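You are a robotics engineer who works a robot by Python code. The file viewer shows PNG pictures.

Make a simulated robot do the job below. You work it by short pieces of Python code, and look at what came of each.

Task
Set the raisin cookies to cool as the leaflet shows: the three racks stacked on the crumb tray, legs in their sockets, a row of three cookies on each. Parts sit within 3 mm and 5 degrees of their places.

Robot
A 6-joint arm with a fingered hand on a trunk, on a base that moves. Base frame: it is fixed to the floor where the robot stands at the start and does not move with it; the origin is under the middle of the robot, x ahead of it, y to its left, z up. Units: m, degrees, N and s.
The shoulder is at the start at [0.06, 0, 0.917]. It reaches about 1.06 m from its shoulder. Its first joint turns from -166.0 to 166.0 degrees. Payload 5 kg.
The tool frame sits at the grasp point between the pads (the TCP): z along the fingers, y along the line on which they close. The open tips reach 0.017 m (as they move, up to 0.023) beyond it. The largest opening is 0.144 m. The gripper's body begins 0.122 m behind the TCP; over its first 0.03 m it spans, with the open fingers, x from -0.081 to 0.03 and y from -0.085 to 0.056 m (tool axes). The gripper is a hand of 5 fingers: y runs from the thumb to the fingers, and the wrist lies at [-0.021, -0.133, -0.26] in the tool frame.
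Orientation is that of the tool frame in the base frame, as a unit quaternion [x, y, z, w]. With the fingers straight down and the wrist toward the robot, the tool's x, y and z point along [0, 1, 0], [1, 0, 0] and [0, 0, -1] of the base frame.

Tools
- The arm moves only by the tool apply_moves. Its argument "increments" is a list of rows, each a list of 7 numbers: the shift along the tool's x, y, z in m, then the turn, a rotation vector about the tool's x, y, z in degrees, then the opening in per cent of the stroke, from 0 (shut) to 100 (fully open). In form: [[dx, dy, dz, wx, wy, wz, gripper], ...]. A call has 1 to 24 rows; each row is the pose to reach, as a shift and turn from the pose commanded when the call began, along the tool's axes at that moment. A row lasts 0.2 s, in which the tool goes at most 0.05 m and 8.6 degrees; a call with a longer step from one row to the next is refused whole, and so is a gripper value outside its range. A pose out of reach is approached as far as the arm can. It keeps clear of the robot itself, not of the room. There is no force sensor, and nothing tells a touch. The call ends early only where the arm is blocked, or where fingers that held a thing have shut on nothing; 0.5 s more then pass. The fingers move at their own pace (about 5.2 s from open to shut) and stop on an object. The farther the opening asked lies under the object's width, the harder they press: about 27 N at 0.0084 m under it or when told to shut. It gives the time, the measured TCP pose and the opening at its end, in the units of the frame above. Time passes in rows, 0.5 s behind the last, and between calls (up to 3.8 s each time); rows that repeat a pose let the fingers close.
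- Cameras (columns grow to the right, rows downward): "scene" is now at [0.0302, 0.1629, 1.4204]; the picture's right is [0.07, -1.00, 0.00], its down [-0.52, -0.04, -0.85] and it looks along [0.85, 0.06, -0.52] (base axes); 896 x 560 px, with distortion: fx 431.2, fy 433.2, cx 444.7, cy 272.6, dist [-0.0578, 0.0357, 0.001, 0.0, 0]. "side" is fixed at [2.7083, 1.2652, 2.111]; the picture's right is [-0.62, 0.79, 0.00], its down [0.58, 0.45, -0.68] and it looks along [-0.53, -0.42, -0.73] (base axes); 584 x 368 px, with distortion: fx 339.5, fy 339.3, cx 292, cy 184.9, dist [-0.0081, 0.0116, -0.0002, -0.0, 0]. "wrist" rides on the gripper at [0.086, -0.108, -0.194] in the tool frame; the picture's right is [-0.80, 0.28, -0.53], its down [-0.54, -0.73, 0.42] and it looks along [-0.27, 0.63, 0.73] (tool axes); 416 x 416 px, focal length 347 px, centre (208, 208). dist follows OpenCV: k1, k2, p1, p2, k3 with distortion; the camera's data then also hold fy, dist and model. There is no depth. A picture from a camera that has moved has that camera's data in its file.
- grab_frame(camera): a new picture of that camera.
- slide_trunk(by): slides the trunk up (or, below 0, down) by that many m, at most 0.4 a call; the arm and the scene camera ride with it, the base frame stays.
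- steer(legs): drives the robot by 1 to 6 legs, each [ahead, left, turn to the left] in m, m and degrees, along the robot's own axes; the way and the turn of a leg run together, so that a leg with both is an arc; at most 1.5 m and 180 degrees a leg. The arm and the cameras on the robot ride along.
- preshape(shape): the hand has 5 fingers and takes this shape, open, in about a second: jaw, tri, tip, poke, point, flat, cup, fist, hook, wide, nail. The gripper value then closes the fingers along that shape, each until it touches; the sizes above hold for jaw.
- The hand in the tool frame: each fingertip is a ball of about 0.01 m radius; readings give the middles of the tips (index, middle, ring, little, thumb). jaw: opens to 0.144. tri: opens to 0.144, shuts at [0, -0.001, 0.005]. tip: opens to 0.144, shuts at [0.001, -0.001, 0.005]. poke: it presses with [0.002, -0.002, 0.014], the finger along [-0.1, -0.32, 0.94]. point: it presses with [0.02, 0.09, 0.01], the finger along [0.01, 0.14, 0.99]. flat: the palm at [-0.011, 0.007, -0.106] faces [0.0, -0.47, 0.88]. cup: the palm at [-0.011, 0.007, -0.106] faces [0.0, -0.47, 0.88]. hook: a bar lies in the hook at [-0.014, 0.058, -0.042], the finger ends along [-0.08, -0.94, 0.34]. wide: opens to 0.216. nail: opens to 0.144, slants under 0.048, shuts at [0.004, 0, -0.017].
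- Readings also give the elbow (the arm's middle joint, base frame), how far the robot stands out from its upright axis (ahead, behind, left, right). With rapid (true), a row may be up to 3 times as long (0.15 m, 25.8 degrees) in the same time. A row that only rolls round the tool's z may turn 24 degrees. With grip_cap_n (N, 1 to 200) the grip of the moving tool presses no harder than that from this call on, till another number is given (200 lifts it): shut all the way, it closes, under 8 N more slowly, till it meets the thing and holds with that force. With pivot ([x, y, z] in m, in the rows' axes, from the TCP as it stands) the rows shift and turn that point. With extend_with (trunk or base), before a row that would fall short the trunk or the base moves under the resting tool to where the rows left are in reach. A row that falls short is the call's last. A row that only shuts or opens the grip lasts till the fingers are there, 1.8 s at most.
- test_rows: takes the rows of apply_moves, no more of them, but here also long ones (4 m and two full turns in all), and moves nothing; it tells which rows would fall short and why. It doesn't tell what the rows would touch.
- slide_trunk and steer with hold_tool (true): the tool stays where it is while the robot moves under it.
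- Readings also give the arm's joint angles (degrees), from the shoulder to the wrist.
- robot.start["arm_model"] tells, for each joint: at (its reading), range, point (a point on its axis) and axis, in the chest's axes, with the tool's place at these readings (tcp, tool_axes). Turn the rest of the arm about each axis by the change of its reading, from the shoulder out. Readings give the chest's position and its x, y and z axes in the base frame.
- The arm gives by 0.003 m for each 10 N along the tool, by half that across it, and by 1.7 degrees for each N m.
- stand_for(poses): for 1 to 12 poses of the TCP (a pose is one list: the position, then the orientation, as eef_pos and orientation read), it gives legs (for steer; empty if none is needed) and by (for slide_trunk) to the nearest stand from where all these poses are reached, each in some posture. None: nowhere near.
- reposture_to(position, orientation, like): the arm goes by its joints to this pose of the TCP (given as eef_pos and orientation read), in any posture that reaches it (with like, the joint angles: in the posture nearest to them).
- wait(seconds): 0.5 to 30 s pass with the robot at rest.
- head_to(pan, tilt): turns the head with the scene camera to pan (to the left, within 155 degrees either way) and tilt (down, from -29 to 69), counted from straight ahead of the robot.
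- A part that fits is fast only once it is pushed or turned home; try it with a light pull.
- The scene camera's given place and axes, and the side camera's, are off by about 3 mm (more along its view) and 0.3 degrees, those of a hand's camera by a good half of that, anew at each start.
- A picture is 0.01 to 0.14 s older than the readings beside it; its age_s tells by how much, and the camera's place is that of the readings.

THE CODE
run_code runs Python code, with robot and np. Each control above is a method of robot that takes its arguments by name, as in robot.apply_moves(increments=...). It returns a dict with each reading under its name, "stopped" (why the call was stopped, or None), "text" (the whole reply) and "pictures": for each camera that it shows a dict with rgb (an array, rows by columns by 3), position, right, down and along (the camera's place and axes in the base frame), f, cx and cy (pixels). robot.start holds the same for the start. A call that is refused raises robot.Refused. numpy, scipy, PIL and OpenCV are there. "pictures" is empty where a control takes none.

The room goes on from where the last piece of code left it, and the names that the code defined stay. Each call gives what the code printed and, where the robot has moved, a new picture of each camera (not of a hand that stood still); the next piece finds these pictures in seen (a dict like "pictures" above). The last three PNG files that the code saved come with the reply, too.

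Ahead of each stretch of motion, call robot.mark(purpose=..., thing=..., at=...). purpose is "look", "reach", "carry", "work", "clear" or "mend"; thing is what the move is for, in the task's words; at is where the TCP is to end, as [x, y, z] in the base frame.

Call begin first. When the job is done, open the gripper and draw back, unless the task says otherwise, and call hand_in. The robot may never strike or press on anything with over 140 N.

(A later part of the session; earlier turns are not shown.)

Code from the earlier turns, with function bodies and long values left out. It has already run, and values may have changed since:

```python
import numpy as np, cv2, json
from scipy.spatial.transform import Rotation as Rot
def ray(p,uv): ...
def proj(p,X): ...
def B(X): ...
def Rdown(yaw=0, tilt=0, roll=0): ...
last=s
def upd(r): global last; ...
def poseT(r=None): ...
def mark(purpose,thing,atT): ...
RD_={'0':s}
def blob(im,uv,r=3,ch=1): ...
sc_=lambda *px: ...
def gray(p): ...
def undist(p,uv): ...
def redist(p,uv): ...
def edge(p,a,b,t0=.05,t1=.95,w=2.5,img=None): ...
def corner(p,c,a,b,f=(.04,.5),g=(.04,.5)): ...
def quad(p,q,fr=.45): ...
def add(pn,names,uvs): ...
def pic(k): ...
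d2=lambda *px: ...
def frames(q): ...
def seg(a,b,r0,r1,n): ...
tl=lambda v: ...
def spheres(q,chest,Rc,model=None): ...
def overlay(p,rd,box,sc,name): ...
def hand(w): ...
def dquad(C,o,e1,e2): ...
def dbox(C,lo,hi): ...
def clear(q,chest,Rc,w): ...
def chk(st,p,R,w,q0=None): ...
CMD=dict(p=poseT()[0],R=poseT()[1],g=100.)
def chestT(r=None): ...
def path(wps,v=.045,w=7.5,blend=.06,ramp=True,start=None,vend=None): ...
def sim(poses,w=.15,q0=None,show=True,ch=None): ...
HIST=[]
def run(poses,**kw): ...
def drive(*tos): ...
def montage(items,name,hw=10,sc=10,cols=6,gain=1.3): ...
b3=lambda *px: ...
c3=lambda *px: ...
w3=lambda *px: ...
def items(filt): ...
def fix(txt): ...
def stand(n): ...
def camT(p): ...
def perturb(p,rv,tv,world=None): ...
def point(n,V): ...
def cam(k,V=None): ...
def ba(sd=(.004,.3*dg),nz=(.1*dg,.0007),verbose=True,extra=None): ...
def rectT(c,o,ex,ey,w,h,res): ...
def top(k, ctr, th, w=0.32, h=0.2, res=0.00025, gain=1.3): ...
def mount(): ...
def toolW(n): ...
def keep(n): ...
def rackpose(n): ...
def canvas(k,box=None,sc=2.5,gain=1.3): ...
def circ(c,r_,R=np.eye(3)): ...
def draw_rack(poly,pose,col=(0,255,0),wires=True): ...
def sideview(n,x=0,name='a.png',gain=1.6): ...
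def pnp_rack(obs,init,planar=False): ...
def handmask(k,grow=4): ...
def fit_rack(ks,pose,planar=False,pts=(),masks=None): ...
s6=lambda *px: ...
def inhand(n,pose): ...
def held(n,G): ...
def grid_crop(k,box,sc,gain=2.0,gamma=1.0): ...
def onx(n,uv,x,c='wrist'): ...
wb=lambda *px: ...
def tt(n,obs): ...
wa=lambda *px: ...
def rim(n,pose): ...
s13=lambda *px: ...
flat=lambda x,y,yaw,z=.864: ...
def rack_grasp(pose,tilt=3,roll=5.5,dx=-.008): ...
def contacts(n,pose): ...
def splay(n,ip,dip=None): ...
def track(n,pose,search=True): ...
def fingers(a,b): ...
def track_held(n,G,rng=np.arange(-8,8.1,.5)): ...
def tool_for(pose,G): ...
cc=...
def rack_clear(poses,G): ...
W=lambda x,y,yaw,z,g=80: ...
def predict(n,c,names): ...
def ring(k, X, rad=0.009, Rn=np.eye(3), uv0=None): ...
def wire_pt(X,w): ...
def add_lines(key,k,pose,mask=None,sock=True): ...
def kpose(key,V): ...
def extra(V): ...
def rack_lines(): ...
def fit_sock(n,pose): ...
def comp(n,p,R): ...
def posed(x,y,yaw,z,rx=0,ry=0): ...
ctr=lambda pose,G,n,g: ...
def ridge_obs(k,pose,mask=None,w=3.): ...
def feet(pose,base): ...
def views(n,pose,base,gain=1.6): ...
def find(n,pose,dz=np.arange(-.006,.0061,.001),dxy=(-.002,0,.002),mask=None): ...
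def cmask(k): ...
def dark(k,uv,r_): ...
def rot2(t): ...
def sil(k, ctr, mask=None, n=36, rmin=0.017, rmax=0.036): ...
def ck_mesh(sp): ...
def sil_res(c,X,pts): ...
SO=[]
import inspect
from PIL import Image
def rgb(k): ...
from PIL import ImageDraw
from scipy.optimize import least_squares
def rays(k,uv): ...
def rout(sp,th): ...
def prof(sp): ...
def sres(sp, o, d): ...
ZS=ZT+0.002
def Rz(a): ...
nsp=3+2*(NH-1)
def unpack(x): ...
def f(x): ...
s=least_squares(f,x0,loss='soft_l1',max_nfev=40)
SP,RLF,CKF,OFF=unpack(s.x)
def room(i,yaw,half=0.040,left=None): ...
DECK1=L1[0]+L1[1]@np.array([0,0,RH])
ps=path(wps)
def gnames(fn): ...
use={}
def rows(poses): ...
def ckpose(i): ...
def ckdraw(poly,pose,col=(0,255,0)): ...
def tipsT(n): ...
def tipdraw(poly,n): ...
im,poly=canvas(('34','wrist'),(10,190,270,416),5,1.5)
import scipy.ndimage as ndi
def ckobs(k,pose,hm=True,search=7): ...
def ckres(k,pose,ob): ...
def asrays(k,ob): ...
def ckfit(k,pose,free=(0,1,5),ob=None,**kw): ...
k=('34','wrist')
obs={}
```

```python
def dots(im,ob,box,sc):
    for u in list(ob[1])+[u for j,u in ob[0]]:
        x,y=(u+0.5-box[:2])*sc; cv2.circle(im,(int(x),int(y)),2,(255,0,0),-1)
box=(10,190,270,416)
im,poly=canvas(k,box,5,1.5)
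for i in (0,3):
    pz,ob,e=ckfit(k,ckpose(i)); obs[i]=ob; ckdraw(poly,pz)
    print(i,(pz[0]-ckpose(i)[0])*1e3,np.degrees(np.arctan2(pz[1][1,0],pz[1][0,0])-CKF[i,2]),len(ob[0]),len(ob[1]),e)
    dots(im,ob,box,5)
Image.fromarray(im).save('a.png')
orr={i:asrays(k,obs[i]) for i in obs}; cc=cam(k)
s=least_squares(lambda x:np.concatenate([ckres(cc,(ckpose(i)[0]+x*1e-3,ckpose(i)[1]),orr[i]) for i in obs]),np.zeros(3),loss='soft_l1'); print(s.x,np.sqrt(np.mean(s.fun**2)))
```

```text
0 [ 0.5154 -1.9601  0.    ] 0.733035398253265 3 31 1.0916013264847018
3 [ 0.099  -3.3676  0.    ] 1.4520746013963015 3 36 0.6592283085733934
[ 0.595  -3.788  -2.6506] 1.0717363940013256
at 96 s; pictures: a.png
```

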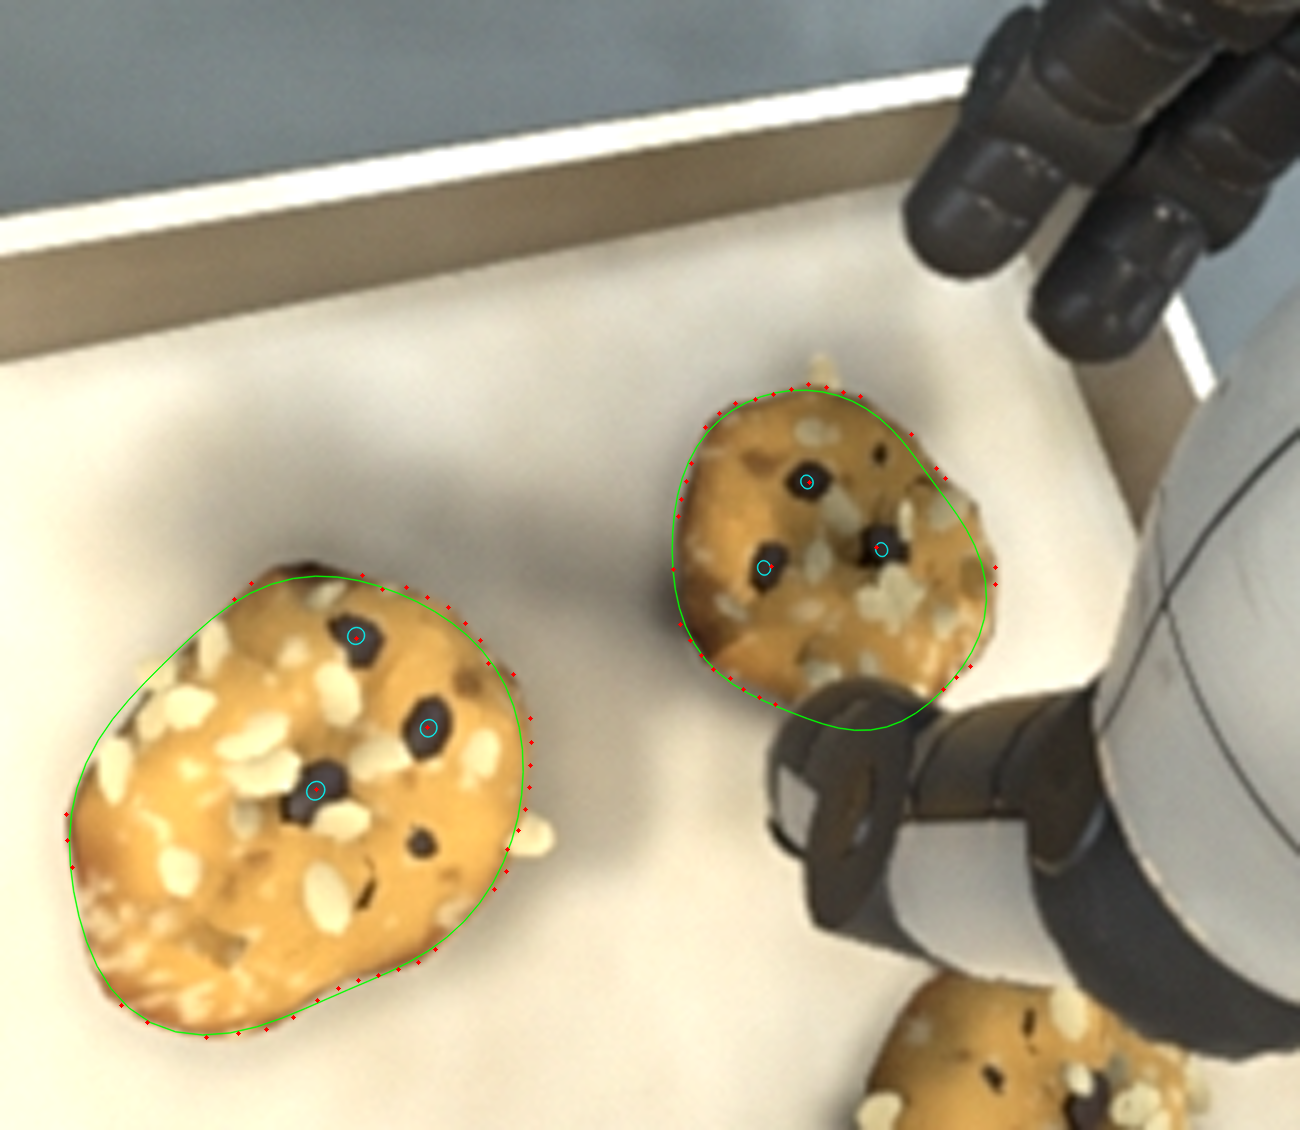

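```python
CO=[]   # (i,k,obs rays)
for kk in [('5','wrist'),('7','wrist'),('10','wrist'),('14','wrist'),('18','wrist'),('21','wrist'),('28','wrist'),('34','wrist'),('32','scene'),('33','scene')]:
    c_=cam(kk); H_,W_=rgb(kk).shape[:2]; got=[]
    for i in range(9):
        u=proj(c_,ckpose(i)[0][None])[0]
        if not(0<u[0]<W_ and 0<u[1]<H_+5): continue
        ob=ckobs(kk,ckpose(i),search=7 if kk[0]=='34' else 2)
        if len(ob[0])+len(ob[1])>3: CO.append((i,kk,asrays(kk,ob))); got.append((i,len(ob[0]),len(ob[1])))
    print(kk,got)
for i,kk,pts in SO:
    if kk in (('0','side'),('3','scene')): CO.append((i,kk,asrays(kk,([],pts))))
def ckba():
    global SP,RLF,CKF
    ks=sorted(set(o[1] for o in CO)); cs={k:cam(k) for k in ks}; SP0,RL0,CK_0=SP.copy(),RLF.copy(),CKF.copy()
    def fun(x):
        global SP,RLF,CKF
        SP=SP0+x[:nsp]*1e-3; RLF=RL0+x[nsp:nsp+9].reshape(3,3)*1e-3; CKF=CK_0+x[nsp+9:nsp+36].reshape(9,3)*[1e-3,1e-3,0.03]; off=x[nsp+36:].reshape(-1,6)
        out=[]; Rs={k:Rot.from_rotvec(o[3:],degrees=True).as_matrix() for k,o in zip(ks,off)}
        for i,k,ob in CO:
            o=off[ks.index(k)]; c=dict(cs[k]); c['position']=np.array(c['position'])+o[:3]*1e-3
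            out.append(ckres(c,ckpose(i),([(j,Rs[k]@d) for j,d in ob[0]],ob[1]@Rs[k].T))*0.7)
        for k,o in zip(ks,off): out.append(o/({'side':[3,3,3,.3,.3,.3],'scene':[1,1,1,.1,.1,.1],'wrist':[.7,.7,.7,.12,.12,.12]}[k[1]]))
        return np.concatenate(out)
    s=least_squares(fun,np.zeros(nsp+36+6*len(ks)),loss='soft_l1',max_nfev=25); fun(s.x)
    print(SP*1e3,RLF*1e3,CKF,sep='\n'); print(np.sqrt(np.mean(s.fun**2)))
    for k,o in zip(ks,s.x[nsp+36:].reshape(-1,6)): print(k,np.round(o,2))
ckba()
```

```text
('5', 'wrist') [(0, 2, 20), (1, 3, 21), (2, 3, 27), (3, 3, 24), (4, 2, 28), (5, 3, 21), (6, 1, 23), (7, 3, 25)]
('7', 'wrist') [(0, 1, 7), (1, 3, 22), (2, 3, 26), (3, 3, 24), (4, 3, 26), (5, 3, 21), (6, 1, 23), (7, 3, 23), (8, 0, 15)]
('10', 'wrist') [(0, 2, 12), (1, 3, 22), (2, 3, 26), (3, 3, 25), (4, 2, 26), (5, 3, 18), (6, 1, 23), (7, 3, 23), (8, 0, 15)]
('14', 'wrist') [(0, 2, 10), (1, 3, 20), (2, 3, 28), (3, 2, 24), (4, 2, 25), (5, 2, 15), (6, 1, 22), (7, 3, 20)]
('18', 'wrist') [(1, 1, 16), (2, 3, 26), (3, 3, 27), (4, 3, 28), (5, 1, 9), (6, 2, 26)]
('21', 'wrist') [(0, 2, 16), (1, 3, 21), (2, 3, 24), (3, 2, 24), (4, 2, 21), (5, 1, 16), (6, 0, 23), (7, 2, 26), (8, 0, 6)]
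('28', 'wrist') [(0, 2, 15), (1, 3, 18), (2, 3, 17), (3, 3, 23), (4, 2, 22), (5, 3, 17), (6, 1, 22), (7, 3, 22), (8, 0, 8)]
('34', 'wrist') [(0, 3, 30), (1, 0, 5), (3, 3, 37)]
('32', 'scene') [(0, 2, 15), (1, 3, 21), (2, 3, 32), (3, 2, 31), (4, 3, 27), (5, 3, 23), (6, 2, 33), (7, 3, 34), (8, 3, 27)]
('33', 'scene') [(0, 2, 19), (1, 3, 22), (2, 3, 33), (3, 2, 31), (4, 3, 25), (5, 3, 23), (6, 2, 31), (7, 3, 33), (8, 3, 26)]
[25.9893 -0.1288 12.4207  1.0174 -0.9406 -0.9194  0.5364  0.2179  0.1027 -0.3586 -0.2817 -0.088   0.0358]
[[-2.1319  0.9409 12.8545]
 [10.5678 -6.1454 11.754 ]
 [14.8685  7.357  10.9971]]
[[ 0.6375  2.0654  1.1897]
 [ 0.5579  2.0509  2.5897]
 [ 0.4782  2.0406 -0.0497]
 [ 0.619   2.143  -0.7356]
 [ 0.5357  2.1313 -3.0429]
 [ 0.4685  2.1301  2.8796]
 [ 0.6095  2.2277  0.3683]
 [ 0.5273  2.2292 -2.1148]
 [ 0.4507  2.2047 -2.8733]]
0.5250929026706579
('0', 'side') [ 0.02 -0.2  -0.57  0.03 -0.05 -0.07]
('10', 'wrist') [-0.02 -0.34  0.12 -0.02 -0.01 -0.03]
('14', 'wrist') [ 0.13  0.14 -0.03 -0.06 -0.07 -0.03]
('18', 'wrist') [ 0.16  0.15 -0.09 -0.05  0.01 -0.03]
('21', 'wrist') [-0.1  -0.08 -0.05 -0.03 -0.05 -0.01]
('28', 'wrist') [-0.01 -0.53  0.19  0.03  0.01  0.04]
('3', 'scene') [ 0.15  0.27 -0.3  -0.04  0.03 -0.03]
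('32', 'scene') [ 0.28 -0.01 -0.04 -0.   -0.03  0.02]
('33', 'scene') [ 0.33  0.02 -0.1   0.   -0.03  0.02]
('34', 'wrist') [-0.28  1.45  0.16  0.07  0.02 -0.11]
('5', 'wrist') [ 0.05  0.    0.02 -0.04 -0.02 -0.  ]
('7', 'wrist') [-0.33 -0.24  0.25 -0.02  0.01  0.09]
at 96 s; pictures: none, as the robot has not moved
```

```python
def snap(n,cams=('wrist','scene','side')):
    global seen
    seen={c:robot.grab_frame(camera=c)['pictures'][c] for c in cams}; keep(n)
def rel(n,pose):
    p,R=toolW(n); return R.T@(pose[0]-p),R.T@pose[1]
pz,ob,e=ckfit(('34','wrist'),ckpose(0)); print(pz[0],e)
Rg=Rdown(-35,-1.3); pg=np.r_[pz[0][:2],0.8786]; pg[:2]-=(Rg@np.array([0.0002,0.0003,0.008]))[:2]
pc,Rc_=comp('34',pg,Rg); print(pg,pc)
ps=path([(pc,Rc_,40)],v=0.012); print(len(ps))
run(ps)
snap('35')
pz2,ob,e=ckfit(('35','wrist'),pz); print(pz2[0],e,len(ob[0]),len(ob[1]),rel('35',pz2)[0]*1e3,last['fingertips'])
if len(ob[0])==3 and np.linalg.norm(rel('35',pz2)[0][:2])<0.003:
    run([(CMD['p'],CMD['R'],0)],grip_cap_n=4); print(last['text'])
```

```text
[0.6383 2.064  0.8632] 0.8766379495923868
[0.6378 2.0641 0.8786] [0.6356 2.0653 0.8789]
4
t 97.5 at [0.6349 2.0663 0.8813] err mm [-0.8  1.   2.4] deg [ 0.2   0.38 -0.02] w 0.059 q [-65.2, 56.4, 0.0, 67.8, -63.9, 81.8, 96.0] chest z 1.1759
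35 tool [0.6356 2.0673 0.8817] off cmd mm [0.  2.  2.8] deg [0.12 0.29 0.16]
[0.6381 2.0661 0.8632] 0.9111358841895676 3 22 [ 0.4437  2.4191 18.5158] [[0.0123, 0.039, 0.0054], [-0.012, 0.0389, 0.006], [-0.0345, -0.009, -0.0791], [-0.0521, -0.0122, -0.0878], [-0.0003, -0.0402, 0.0038]]
t 99.4 at [0.6342 2.0664 0.8822] err mm [-1.4  1.1  3.3] deg [ 0.06  0.19 -0.02] w 0.031 q [-65.3, 56.4, 0.0, 67.8, -63.9, 81.9, 95.9] chest z 1.1758
t: 99.4
eef_pos: [2.0161, 0.7795, 0.8822]
orientation: [1.0, 0.026, 0.0, 0.01]
grip_width: 0.031
shape: tri
fingertips: [[0.013, 0.0232, 0.006], [-0.0117, 0.0228, 0.0066], [-0.0343, -0.0095, -0.0868], [-0.0508, -0.0098, -0.094], [0.0008, -0.0332, 0.0056]]
joint angles: [-65.3, 56.4, 0.0, 67.8, -63.9, 81.9, 95.9]
elbow: [1.632, 0.8342, 1.3408]
joints allow a turn about the tool's z of: [40.0, -80.0]
trunk travel left (down, up): [-0.585, 0.005]
robot x, y, heading: [1.2875, 0.8106, -52.5]
stands out: [0.535, 0.319, 0.721, 0.319]
chest position: [1.2908, 0.8125, 1.1758]
chest axes: [[0.6112, -0.7915, -0.0002], [0.7915, 0.6112, -0.0021], [0.0018, 0.0011, 1.0]]
head pan, tilt: [20.0, 47.0]
at 99 s; pictures: scene, wrist, side
```

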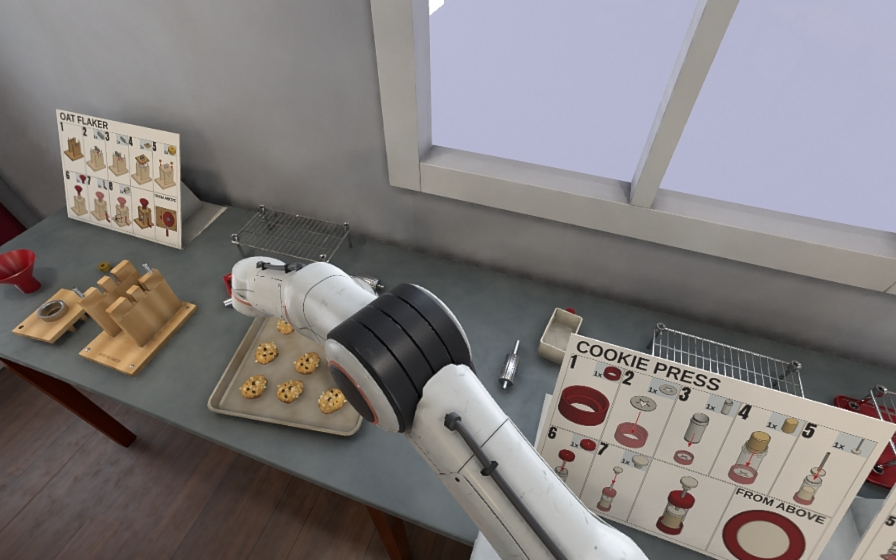

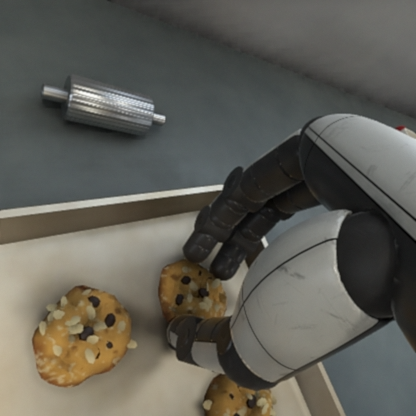

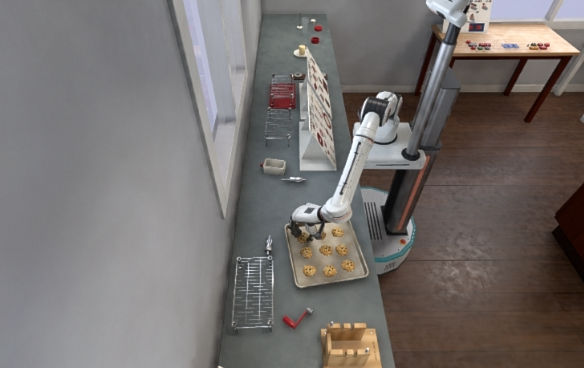

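```python
keep('36')
box=(10,190,290,416)
for n in ('35','36'):
    k=(n,'wrist'); im,poly=canvas(k,box,5,1.6)
    for i in (0,3):
        pz,ob,e=ckfit(k,ckpose(i)); obs[i]=ob; ckdraw(poly,pz); dots(im,ob,box,5)
        print(n,i,(pz[0]-ckpose(i)[0])*1e3,np.degrees(np.arctan2(pz[1][1,0],pz[1][0,0])-CKF[i,2]),len(ob[0]),len(ob[1]),e)
        if i==0:
            for t in (tipsT(n)-pz[0])@pz[1]:
                an=np.arctan2(t[1],t[0]); print('  tip r,z',np.hypot(*t[:2])*1e3,t[2]*1e3,'outline',rout(SP,np.array([an]))*1e3,np.degrees(an))
    tipdraw(poly,n); Image.fromarray(im).save(n+'.png')
print([(np.round(h[0],4), h[2]['t']) for h in HIST[-3:]])
```

```text
36 tool [0.6345 2.0667 0.8827] off cmd mm [-1.1  1.4  3.8] deg [0.03 0.29 0.03]
35 0 [0.683  0.6696 0.    ] 1.8863682152164176 3 22 0.9112283577244623
  tip r,z 38.22118223958705 13.753180211049433 outline [26.2348] -87.02700596775853
  tip r,z 38.32441343384659 13.163964695455888 outline [23.1853] -124.04594755194567
  tip r,z 42.886078394454316 13.93186229682808 outline [24.517] 75.9006360130435
35 3 [0.059  0.5864 0.    ] 0.1739423979141623 3 37 0.9911320593866505
36 0 [-5.7007  1.888   0.    ] 7.435484456982467 3 18 0.9614796537839876
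  tip r,z 29.507008786647027 13.8957753860911 outline [26.3864] -82.21468047822573
  tip r,z 27.638481402392326 13.337563347051717 outline [23.2222] -133.31437525352288
  tip r,z 30.540869237770973 13.253764214856243 outline [24.9948] 65.64575963026658
36 3 [-0.1175 -0.8238  0.    ] -0.023670004091255883 3 39 1.0344993871740793
[(array([0.6378, 2.066 , 0.908 ]), 96.2), (array([0.6356, 2.0653, 0.8789]), 97.5), (array([0.6356, 2.0653, 0.8789]), 99.4)]
at 99 s; pictures: 35.png, 36.png
```

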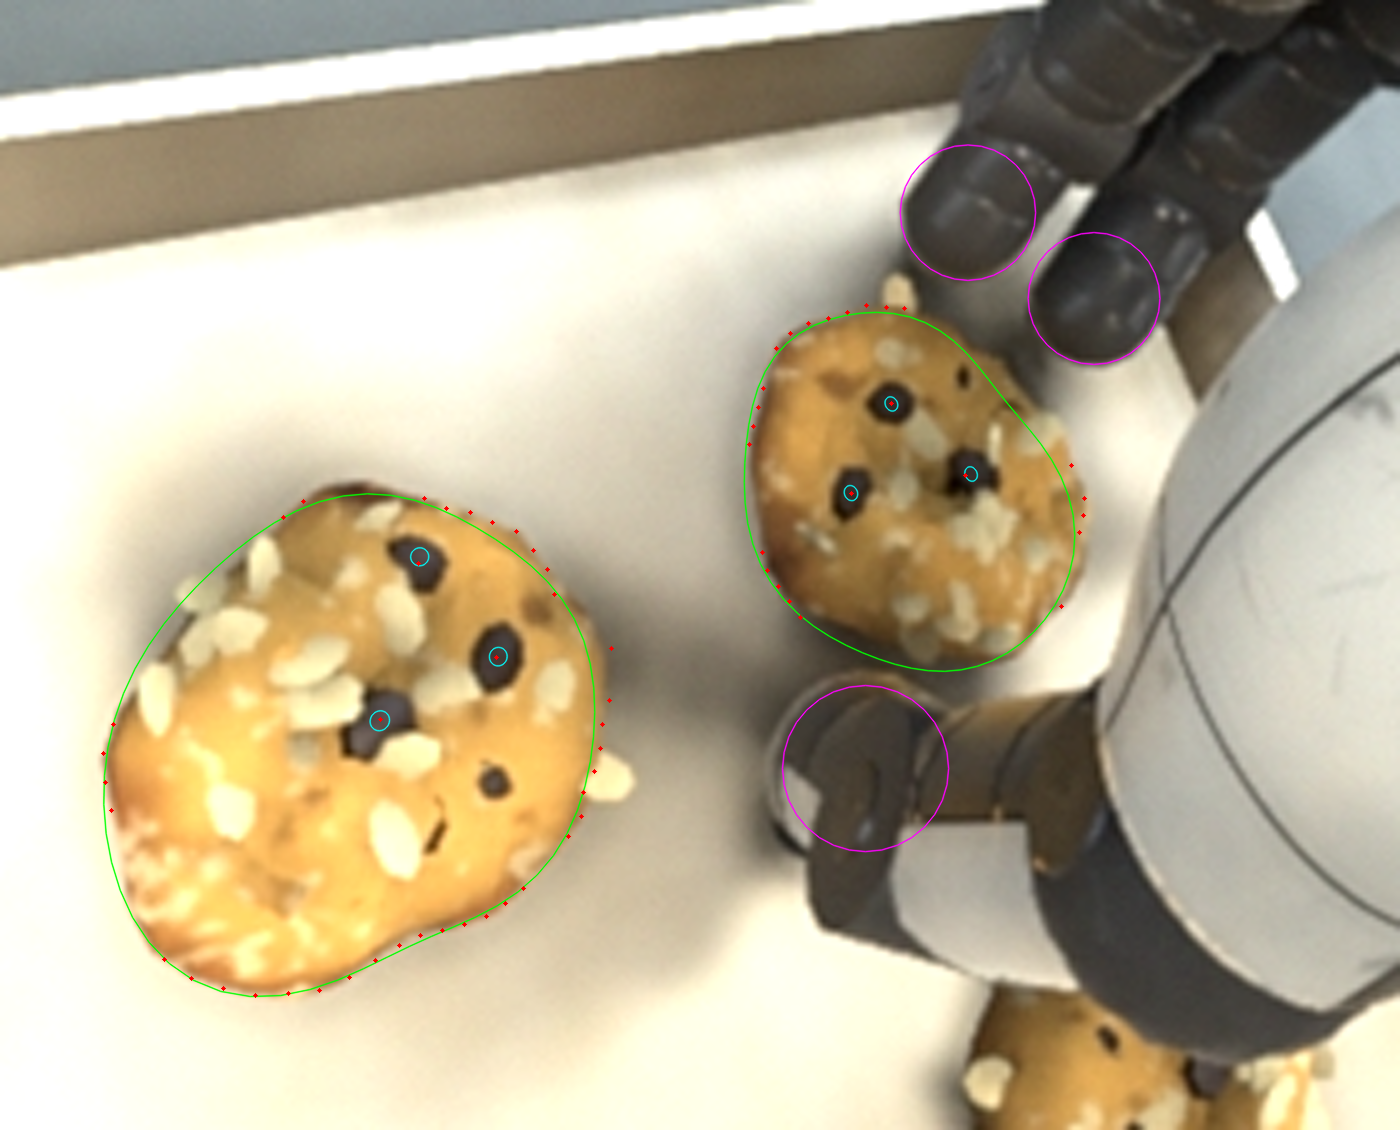

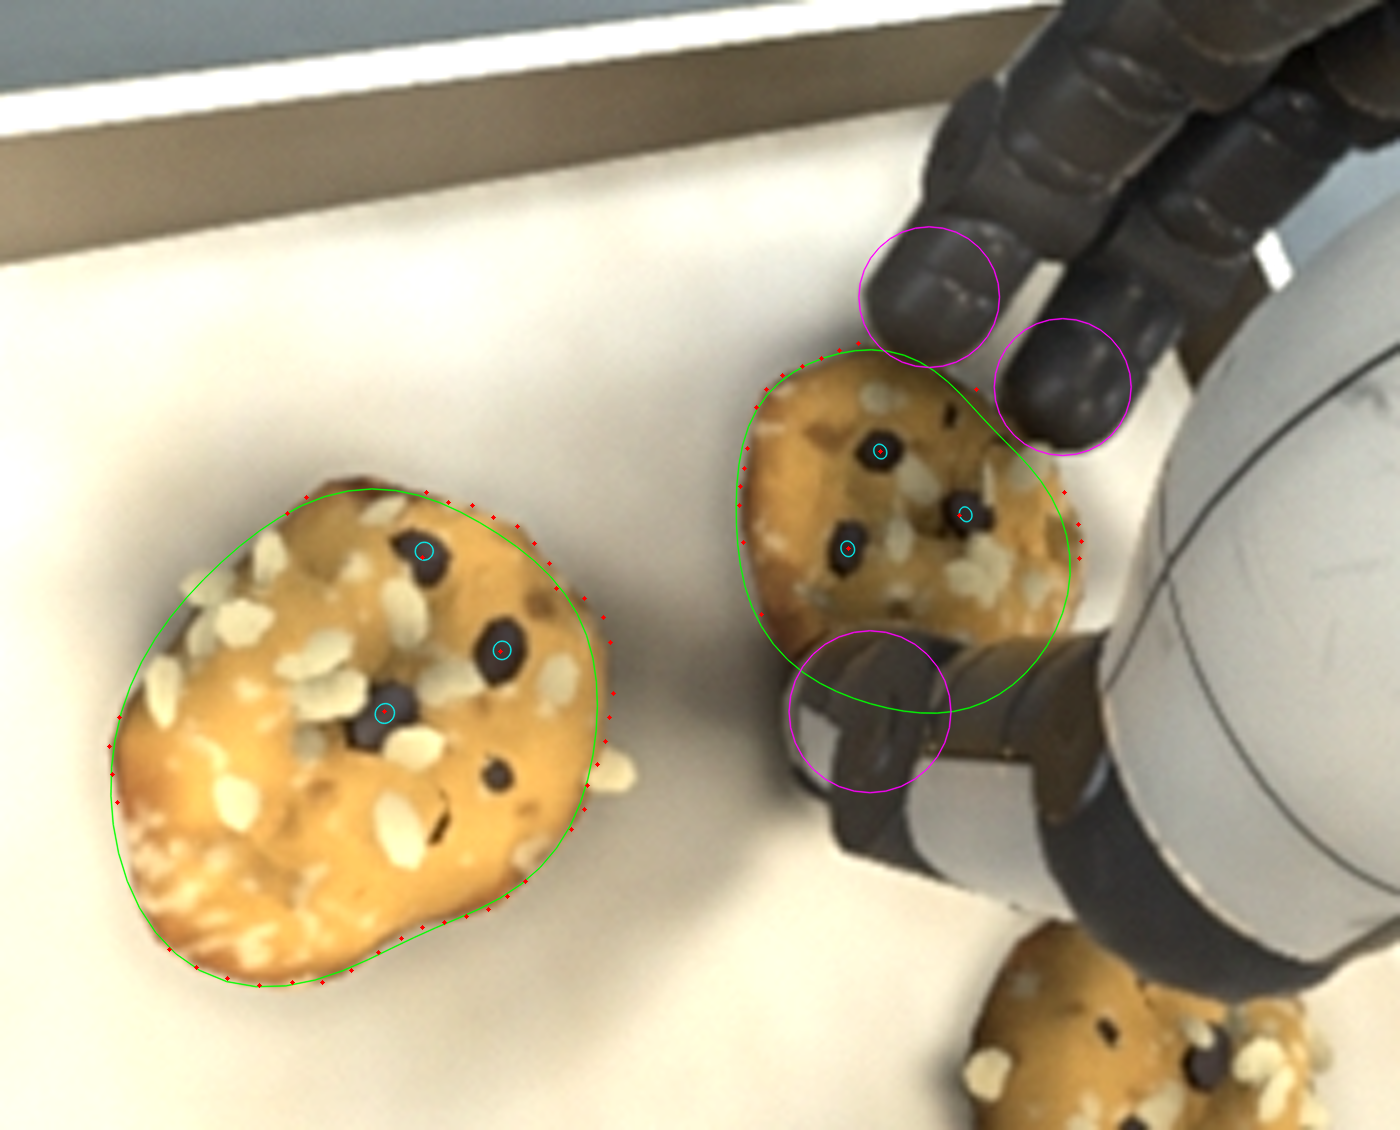

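```python
mark('mend','raisin cookie',CMD['p']+[0,0,-0.002])
p_=CMD['p'].copy(); R_=CMD['R']
run([(p_,R_,30),(p_+[0,0,-0.0005],R_,34),(p_+[0,0,-0.001],R_,38),(p_+[0,0,-0.0025],R_,38),(p_+[0,0,-0.0045],R_,38)])
snap('37'); print(last['fingertips'])
def report(n,pose,free=(0,1,5)):
    pz,ob,e=ckfit((n,'wrist'),pose,free=free)
    print(n,'cookie',pz[0],'n',len(ob[0]),len(ob[1]),'rms %.2f'%e,'in tool',rel(n,pz)[0]*1e3,'up',pz[1][:,2])
    for t in (tipsT(n)-pz[0])@pz[1]:
        an=np.arctan2(t[1],t[0]); print('  tip beyond outline %.1f z %.1f az %.0f'%(np.hypot(*t[:2])*1e3-rout(SP,np.array([an]))[0]*1e3,t[2]*1e3,np.degrees(an)))
    return pz
pz0=(ckpose(0)[0]+[-0.0057,0.0019,0],Rz(CKF[0,2]+0.13))
pz=report('37',pz0)
```

```text
t 101.9 at [0.6352 2.0665 0.8822] err mm [-0.4  1.2  7.8] deg [ 0.52  0.42 -0.13] w 0.058 q [-65.0, 56.4, 0.0, 67.7, -63.4, 81.3, 96.0] chest z 1.1758
37 tool [0.6364 2.0665 0.8818] off cmd mm [0.7 1.2 7.5] deg [0.59 0.49 0.02]
[[0.0137, 0.0375, 0.0063], [-0.0117, 0.0372, 0.005], [-0.0362, -0.0104, -0.0788], [-0.0522, -0.0124, -0.087], [-0.0007, -0.0423, 0.0039]]
37 cookie [0.6337 2.0656 0.8632] n 3 19 rms 0.83 in tool [-2.2976 -1.8514 18.5964] up [0. 0. 1.]
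  tip beyond outline 16.1 z 12.8 az -88
  tip beyond outline 16.8 z 14.0 az -123
  tip beyond outline 15.8 z 14.3 az 68
at 102 s; pictures: scene, wrist, side
```

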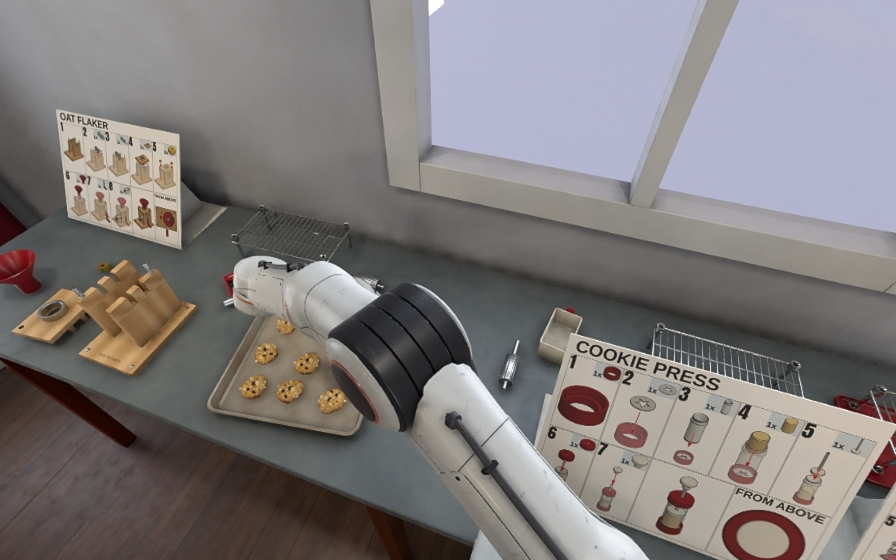

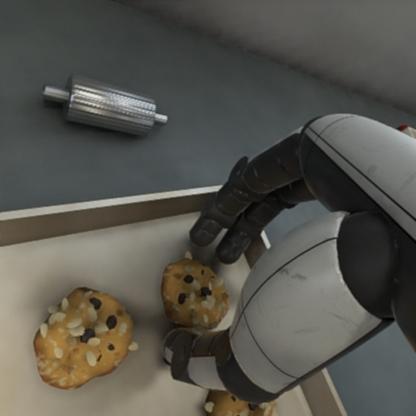

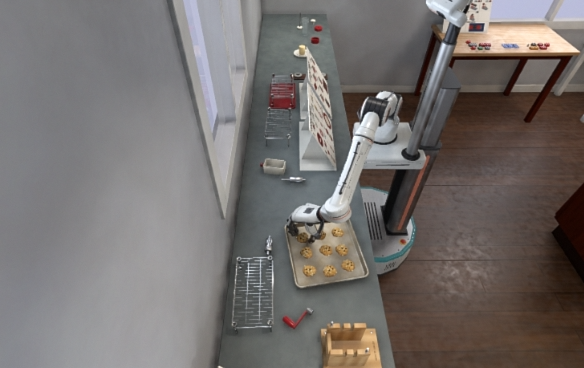

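```python
p_=np.r_[CMD['p'][:2],0.8803]
mark('reach','raisin cookie',p_)
run([(p_,R_,38),(p_,R_,0)],grip_cap_n=4)
snap('38'); print(last['fingertips']); pz=report('38',pz)
mark('carry','raisin cookie',DECK1+[0,-0.079,0.02])
run([(p_+[0,0,d],R_,0) for d in (0.003,0.009,0.017,0.025)])
snap('39'); print(last['fingertips'])
```

```text
t 104.0 at [0.6343 2.0654 0.8822] err mm [-1.3  0.1  1.9] deg [ 0.08  0.03 -0.02] w 0.0383 q [-65.4, 56.3, 0.0, 68.0, -64.2, 81.8, 96.3] chest z 1.1763
38 tool [0.6332 2.0665 0.8819] off cmd mm [-2.4  1.1  1.6] deg [0.05 0.03 0.07]
[[0.0119, 0.0258, 0.0052], [-0.0119, 0.0265, 0.0048], [-0.0343, -0.0083, -0.0892], [-0.0522, -0.0091, -0.096], [0.0014, -0.0314, 0.0035]]
38 cookie [0.6325 2.0659 0.8632] n 3 19 rms 1.03 in tool [-0.8466 -0.6654 18.7079] up [0. 0. 1.]
  tip beyond outline 2.8 z 14.1 az -85
  tip beyond outline 5.8 z 14.5 az -133
  tip beyond outline 6.1 z 14.5 az 65
STOPPED t: 105.2
eef_pos: [2.0153, 0.7795, 0.9066]
orientation: [1.0, 0.026, 0.001, 0.012]
grip_width: 0.0246
shape: tri
fingertips: [[0.012, 0.019, 0.0056], [-0.0122, 0.0193, 0.0053], [-0.035, -0.0098, -0.0794], [-0.0516, -0.0122, -0.0869], [0.0002, -0.0244, 0.0037]]
joint angles: [-65.4, 54.1, 0.0, 68.3, -64.5, 83.8, 94.3]
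elbow: [1.6261, 0.8323, 1.3521]
joints allow a turn about the tool's z of: [40.0, -80.0]
trunk travel left (down, up): [-0.585, 0.005]
robot x, y, heading: [1.2875, 0.8106, -52.5]
stands out: [0.531, 0.319, 0.721, 0.319]
chest position: [1.2904, 0.8126, 1.1763]
chest axes: [[0.6112, -0.7915, -0.0006], [0.7915, 0.6112, -0.0023], [0.0022, 0.001, 1.0]]
head pan, tilt: [20.0, 47.0]
stopped in row 4: the held thing left the tool; the commanded pose is now the measured one
Traceback (most recent call last):
  File "code114", line 6, in <module>
    run([(p_+[0,0,d],R_,0) for d in (0.003,0.009,0.017,0.025)])
    ~~~^^^^^^^^^^^^^^^^^^^^^^^^^^^^^^^^^^^^^^^^^^^^^^^^^^^^^^^^
  File "code15", line 41, in run
    print('STOPPED',r['text']);raise RuntimeError('stopped')
                               ^^^^^^^^^^^^^^^^^^^^^^^^^^^^^
RuntimeError: stopped
at 105 s; pictures: scene, wrist, side
```

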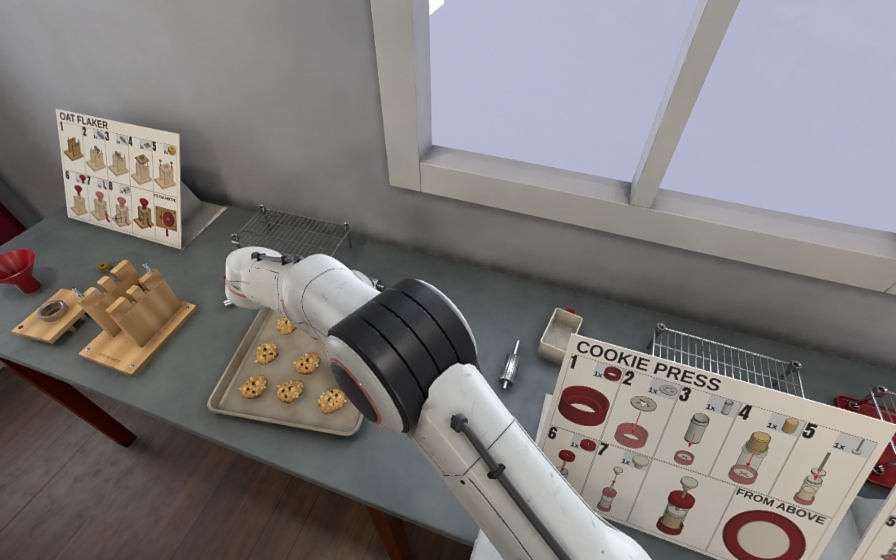

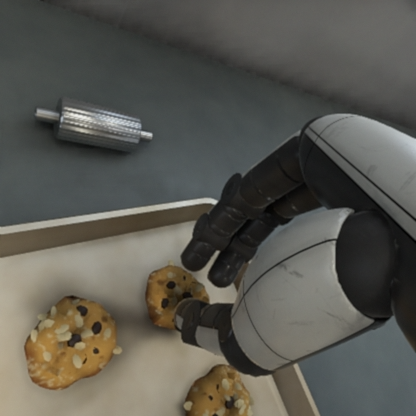

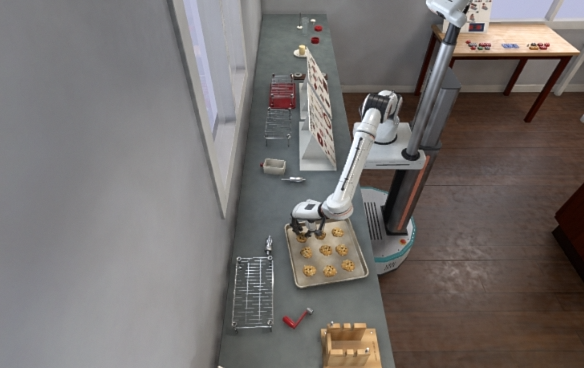

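```python
keep('39')
p1,R1_=toolW('39'); p2,R2_=poseT(); print(p1,p2)
CMD.update(p=(p1+p2)/2,R=R1_,g=17)
pz=report('39',pz); CKF[0]=[pz[0][0],pz[0][1],np.arctan2(pz[1][1,0],pz[1][0,0])]
print(ckfit(('39','wrist'),ckpose(3))[0][0]-ckpose(3)[0])
th=np.radians(np.arange(0,180,10.)); print(np.round((rout(SP,th)+rout(SP,th+np.pi))*1e3,1))
t2=np.linspace(0,2*np.pi,360); OUT=np.c_[rout(SP,t2)*np.cos(t2),rout(SP,t2)*np.sin(t2)]
print(np.round([np.ptp(OUT@[np.cos(t),np.sin(t)])*1e3 for t in th],1))
print('narrow yaw',[(i,int((np.degrees(CKF[i,2])+65+90)%180-90)) for i in range(9)])
```

```text
39 tool [0.6334 2.0661 0.9065] off cmd mm [-2.2  0.8  1.2] deg [-0.14 -0.08  0.03]
[0.6334 2.0661 0.9065] [0.6337 2.0658 0.9066]
39 cookie [0.6345 2.0642 0.8632] n 3 18 rms 1.29 in tool [-0.8837  0.8959 43.325 ] up [0. 0. 1.]
  tip beyond outline -5.0 z 38.2 az -77
  tip beyond outline -3.9 z 38.5 az -147
  tip beyond outline 1.2 z 39.0 az 63
[-0.0009 -0.0012  0.    ]
[54.3 53.7 52.8 51.5 50.2 49.1 48.8 49.1 49.8 50.6 51.2 51.8 52.4 53.1 53.9 54.4 54.6 54.6]
[54.3 54.  53.6 52.8 51.5 49.7 49.7 50.  50.2 50.7 51.3 51.9 52.5 53.3 54.1 54.7 54.9 54.8]
narrow yaw [(0, -35), (1, 33), (2, 62), (3, 22), (4, 70), (5, 49), (6, 86), (7, -56), (8, 80)]
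at 105 s; pictures: none, as the robot has not moved
```

```python
mark('mend','raisin cookie',[CKF[0,0],CKF[0,1],0.875])
p_=np.r_[CKF[0,:2],0.922]; R_=Rdown(-35)
run(path([(p_,R_,25)],v=0.012))
r=robot.preshape(shape='nail'); upd(r); CMD['g']=100; print(last['fingertips'],last['grip_width'])
snap('40')
run([(p_+[0,0,-0.001*j],R_,100-60*min(1,j/15)) for j in range(1,18)]); print(last['fingertips'])
```

```text
t 106.8 at [0.6338 2.0634 0.9226] err mm [-0.6 -0.8  0.6] deg [-0.04 -0.25 -0.22] w 0.0312 q [-64.9, 52.1, 0.0, 69.2, -63.4, 83.8, 92.9] chest z 1.1763
[[0.0015, 0.0803, 0.0034], [-0.012, -0.0046, -0.0651], [-0.035, -0.0098, -0.0794], [-0.0516, -0.0122, -0.0869], [0.0004, -0.0831, 0.003]] 0.138
40 tool [0.6356 2.064  0.9217] off cmd mm [ 1.1 -0.2 -0.3] deg [ 0.27 -0.07 -0.25]
t 111.6 at [0.6353 2.065  0.9038] err mm [ 0.8  0.9 -1.2] deg [ 0.34 -0.11 -0.22] w 0.058 q [-64.8, 53.4, 0.0, 69.4, -62.8, 81.9, 94.5] chest z 1.1763
[[-0.0001, 0.0388, -0.0074], [-0.0119, -0.005, -0.0677], [-0.0351, -0.0103, -0.0778], [-0.0516, -0.0106, -0.0883], [-0.0008, -0.0403, -0.0077]]
at 112 s; pictures: scene, wrist, side
```

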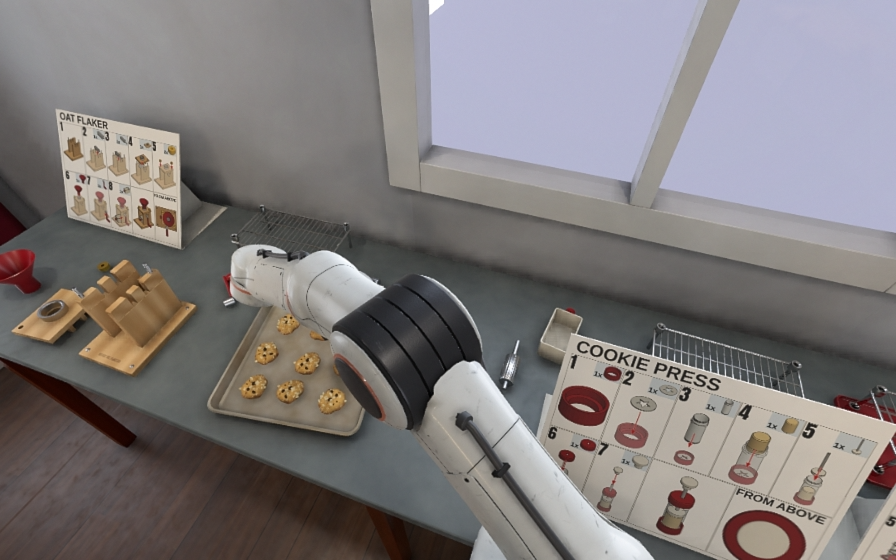

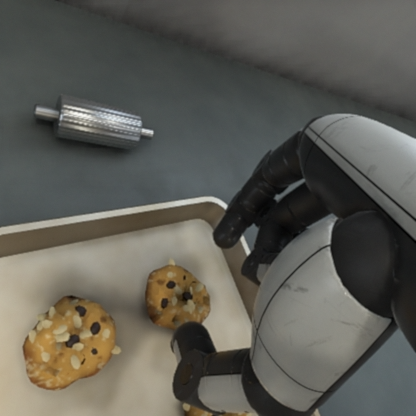

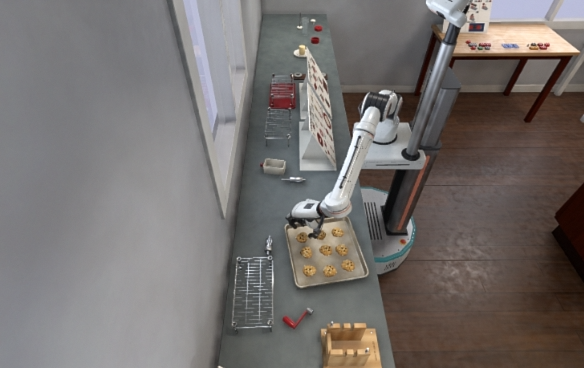

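```python
keep('41')
k=('41','wrist'); box=(130,170,300,416)
im,poly=canvas(k,box,5,2.6); pz=report('41',pz); tipdraw(poly,'41'); Image.fromarray(im).save('a.png')
Image.fromarray(np.clip(rgb(('41','side'))*1.4,0,255).astype(np.uint8)).crop((275,195,345,255)).resize((980,840),Image.BICUBIC).save('b.png')
print(last['text'])
```

```text
41 tool [0.6339 2.0649 0.9046] off cmd mm [-0.6  0.7 -0.4] deg [ 0.36 -0.04 -0.19]
41 cookie [0.6336 2.0654 0.8632] n 3 37 rms 0.73 in tool [ 0.0282 -0.4042 41.3497] up [0. 0. 1.]
  tip beyond outline 15.2 z 48.6 az -112
  tip beyond outline -13.4 z 109.0 az 140
  tip beyond outline 15.0 z 49.2 az 70
t: 111.6
eef_pos: [2.0157, 0.7778, 0.9038]
orientation: [1.0, 0.026, 0.003, -0.001]
grip_width: 0.058
shape: nail
fingertips: [[-0.0001, 0.0388, -0.0074], [-0.0119, -0.005, -0.0677], [-0.0351, -0.0103, -0.0778], [-0.0516, -0.0106, -0.0883], [-0.0008, -0.0403, -0.0077]]
joint angles: [-64.8, 53.4, 0.0, 69.4, -62.8, 81.9, 94.5]
elbow: [1.6229, 0.8296, 1.3554]
joints allow a turn about the tool's z of: [40.0, -70.0]
trunk travel left (down, up): [-0.585, 0.005]
robot x, y, heading: [1.2875, 0.8106, -52.5]
stands out: [0.549, 0.319, 0.716, 0.319]
chest position: [1.2904, 0.8126, 1.1763]
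chest axes: [[0.6112, -0.7915, -0.0006], [0.7915, 0.6112, -0.0023], [0.0022, 0.0009, 1.0]]
head pan, tilt: [20.0, 47.0]
at 112 s; pictures: a.png, b.png
```

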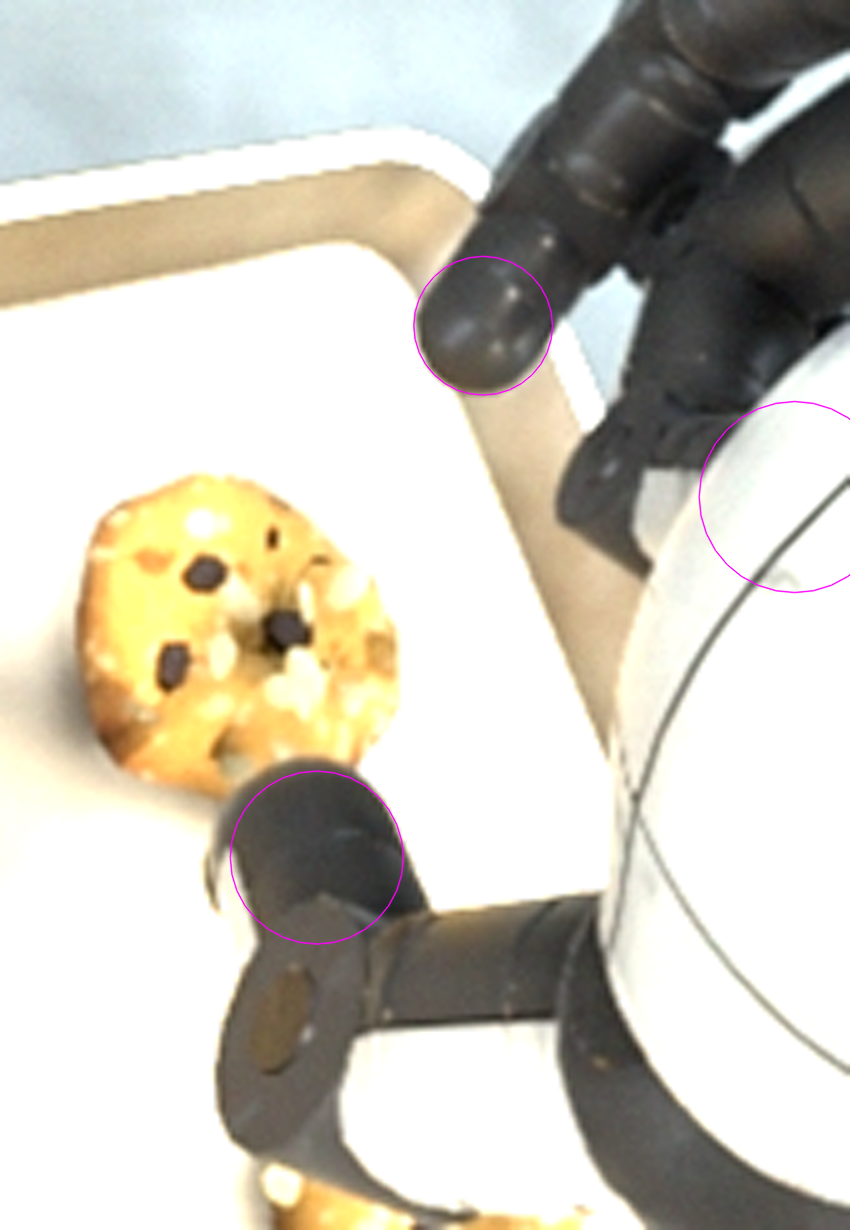

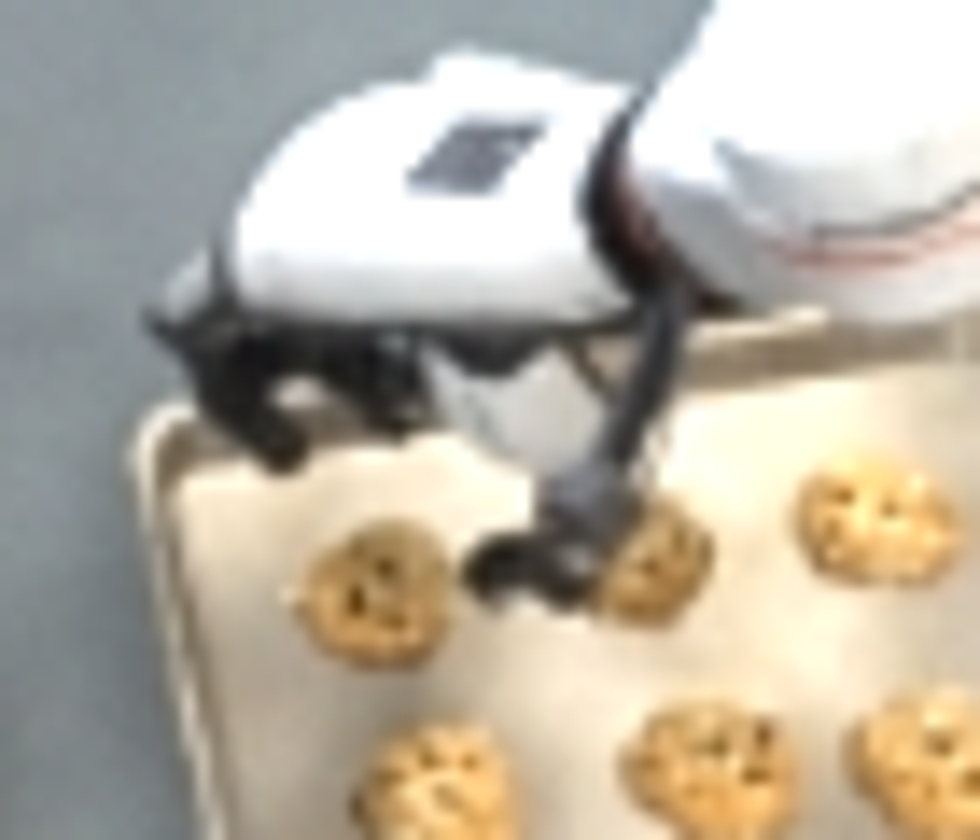

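```python
def report(n,pose,free=(0,1,5),**kw):
    pz,ob,e=ckfit((n,'wrist'),pose,free=free,**kw)
    print(n,'cookie',pz[0],'n',len(ob[0]),len(ob[1]),'rms %.2f'%e,'in tool',np.round(rel(n,pz)[0]*1e3,1),'up',pz[1][:,2])
    for t in ((tipsT(n)-pz[0])@pz[1])[[0,2]]:
        an=np.arctan2(t[1],t[0]); print('  tip beyond outline %.1f z %.1f az %.0f'%(np.hypot(*t[:2])*1e3-rout(SP,np.array([an]))[0]*1e3,t[2]*1e3,np.degrees(an)))
    print('  tips',RD_[n]['fingertips'][0],RD_[n]['fingertips'][4])
    return pz
Rg=Rdown(-35); pg=np.r_[pz[0][:2],0.8665]; pg[:2]-=(Rg@np.array([0.0,-0.001,0]))[:2]
pc,Rc_=comp('41',pg,Rg)
mark('reach','raisin cookie',pg)
ps=path([(pc+[0,0,0.012],Rc_,33.5),(pc,Rc_,33.5)],v=0.012); print([np.round(p[0][2],4) for p in ps])
run(ps); snap('42'); pz=report('42',pz)
```

```text
[np.float64(0.8995), np.float64(0.8895), np.float64(0.8795), np.float64(0.8714), np.float64(0.8669)]
t 113.2 at [0.6353 2.0655 0.8657] err mm [ 0.3  1.4 -1.2] deg [ 0.07 -0.25  0.05] w 0.052 q [-64.8, 57.2, 0.0, 68.4, -63.0, 79.4, 97.0] chest z 1.1764
42 tool [0.6352 2.0649 0.8653] off cmd mm [ 0.2  0.8 -1.7] deg [ 0.15 -0.21  0.07]
42 cookie [0.6336 2.066  0.8632] n 3 30 rms 0.91 in tool [ 0.  -1.9  2.1] up [0. 0. 1.]
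  tip beyond outline 11.4 z 15.1 az -108
  tip beyond outline 8.6 z 15.8 az 67
  tips [0.0011, 0.0341, -0.0129] [0.0021, -0.0353, -0.0139]
at 113 s; pictures: scene, wrist, side
```

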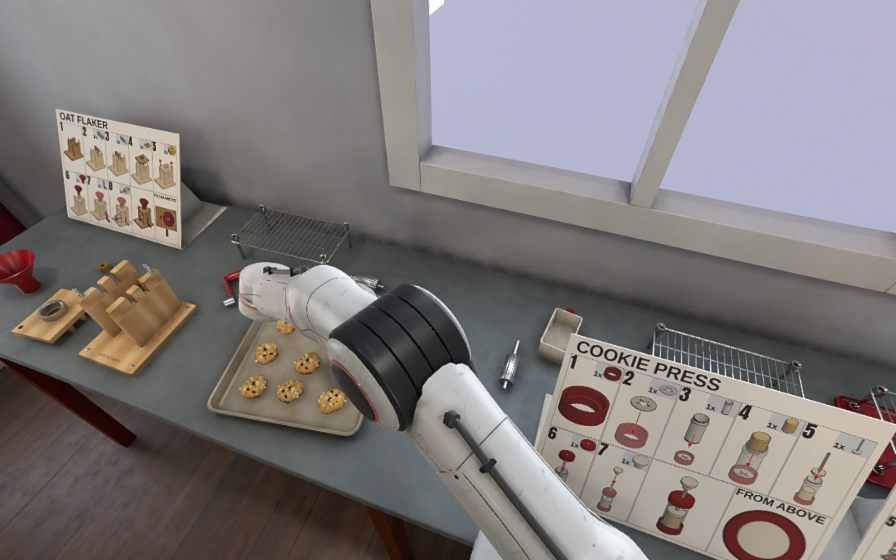

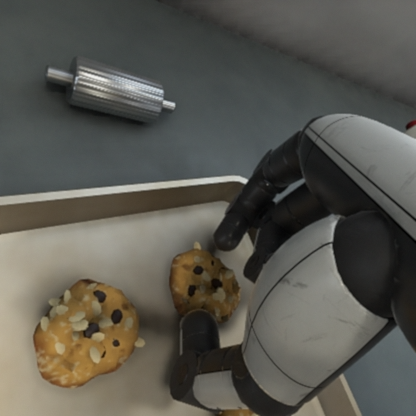

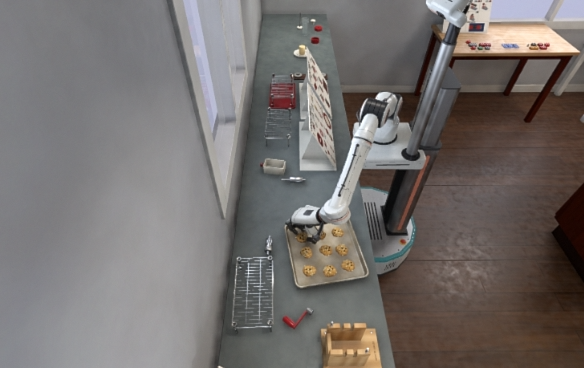

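```python
p_=CMD['p']+[0,0,-0.0045]; R_=CMD['R']
run([(p_,R_,33.5)]); snap('43'); pz=report('43',pz)
k=('43','wrist'); box=(140,190,280,400)
im,poly=canvas(k,box,6,2.4); Image.fromarray(im).save('a.png')
```

```text
t 113.9 at [0.6345 2.0644 0.862 ] err mm [-0.5  0.3 -0.4] deg [ 0.16 -0.32  0.05] w 0.0506 q [-64.9, 57.5, 0.0, 68.5, -63.0, 79.0, 97.4] chest z 1.1764
43 tool [0.6351 2.0654 0.8622] off cmd mm [ 0.   1.3 -0.3] deg [ 0.24 -0.23  0.14]
43 cookie [0.6346 2.0665 0.8632] n 3 30 rms 0.75 in tool [ 0.6 -1.  -1.1] up [0. 0. 1.]
  tip beyond outline 9.3 z 12.1 az -108
  tip beyond outline 8.2 z 14.2 az 67
  tips [0.0017, 0.0328, -0.013] [0.0025, -0.0341, -0.0154]
at 114 s; pictures: scene, wrist, side, a.png
```

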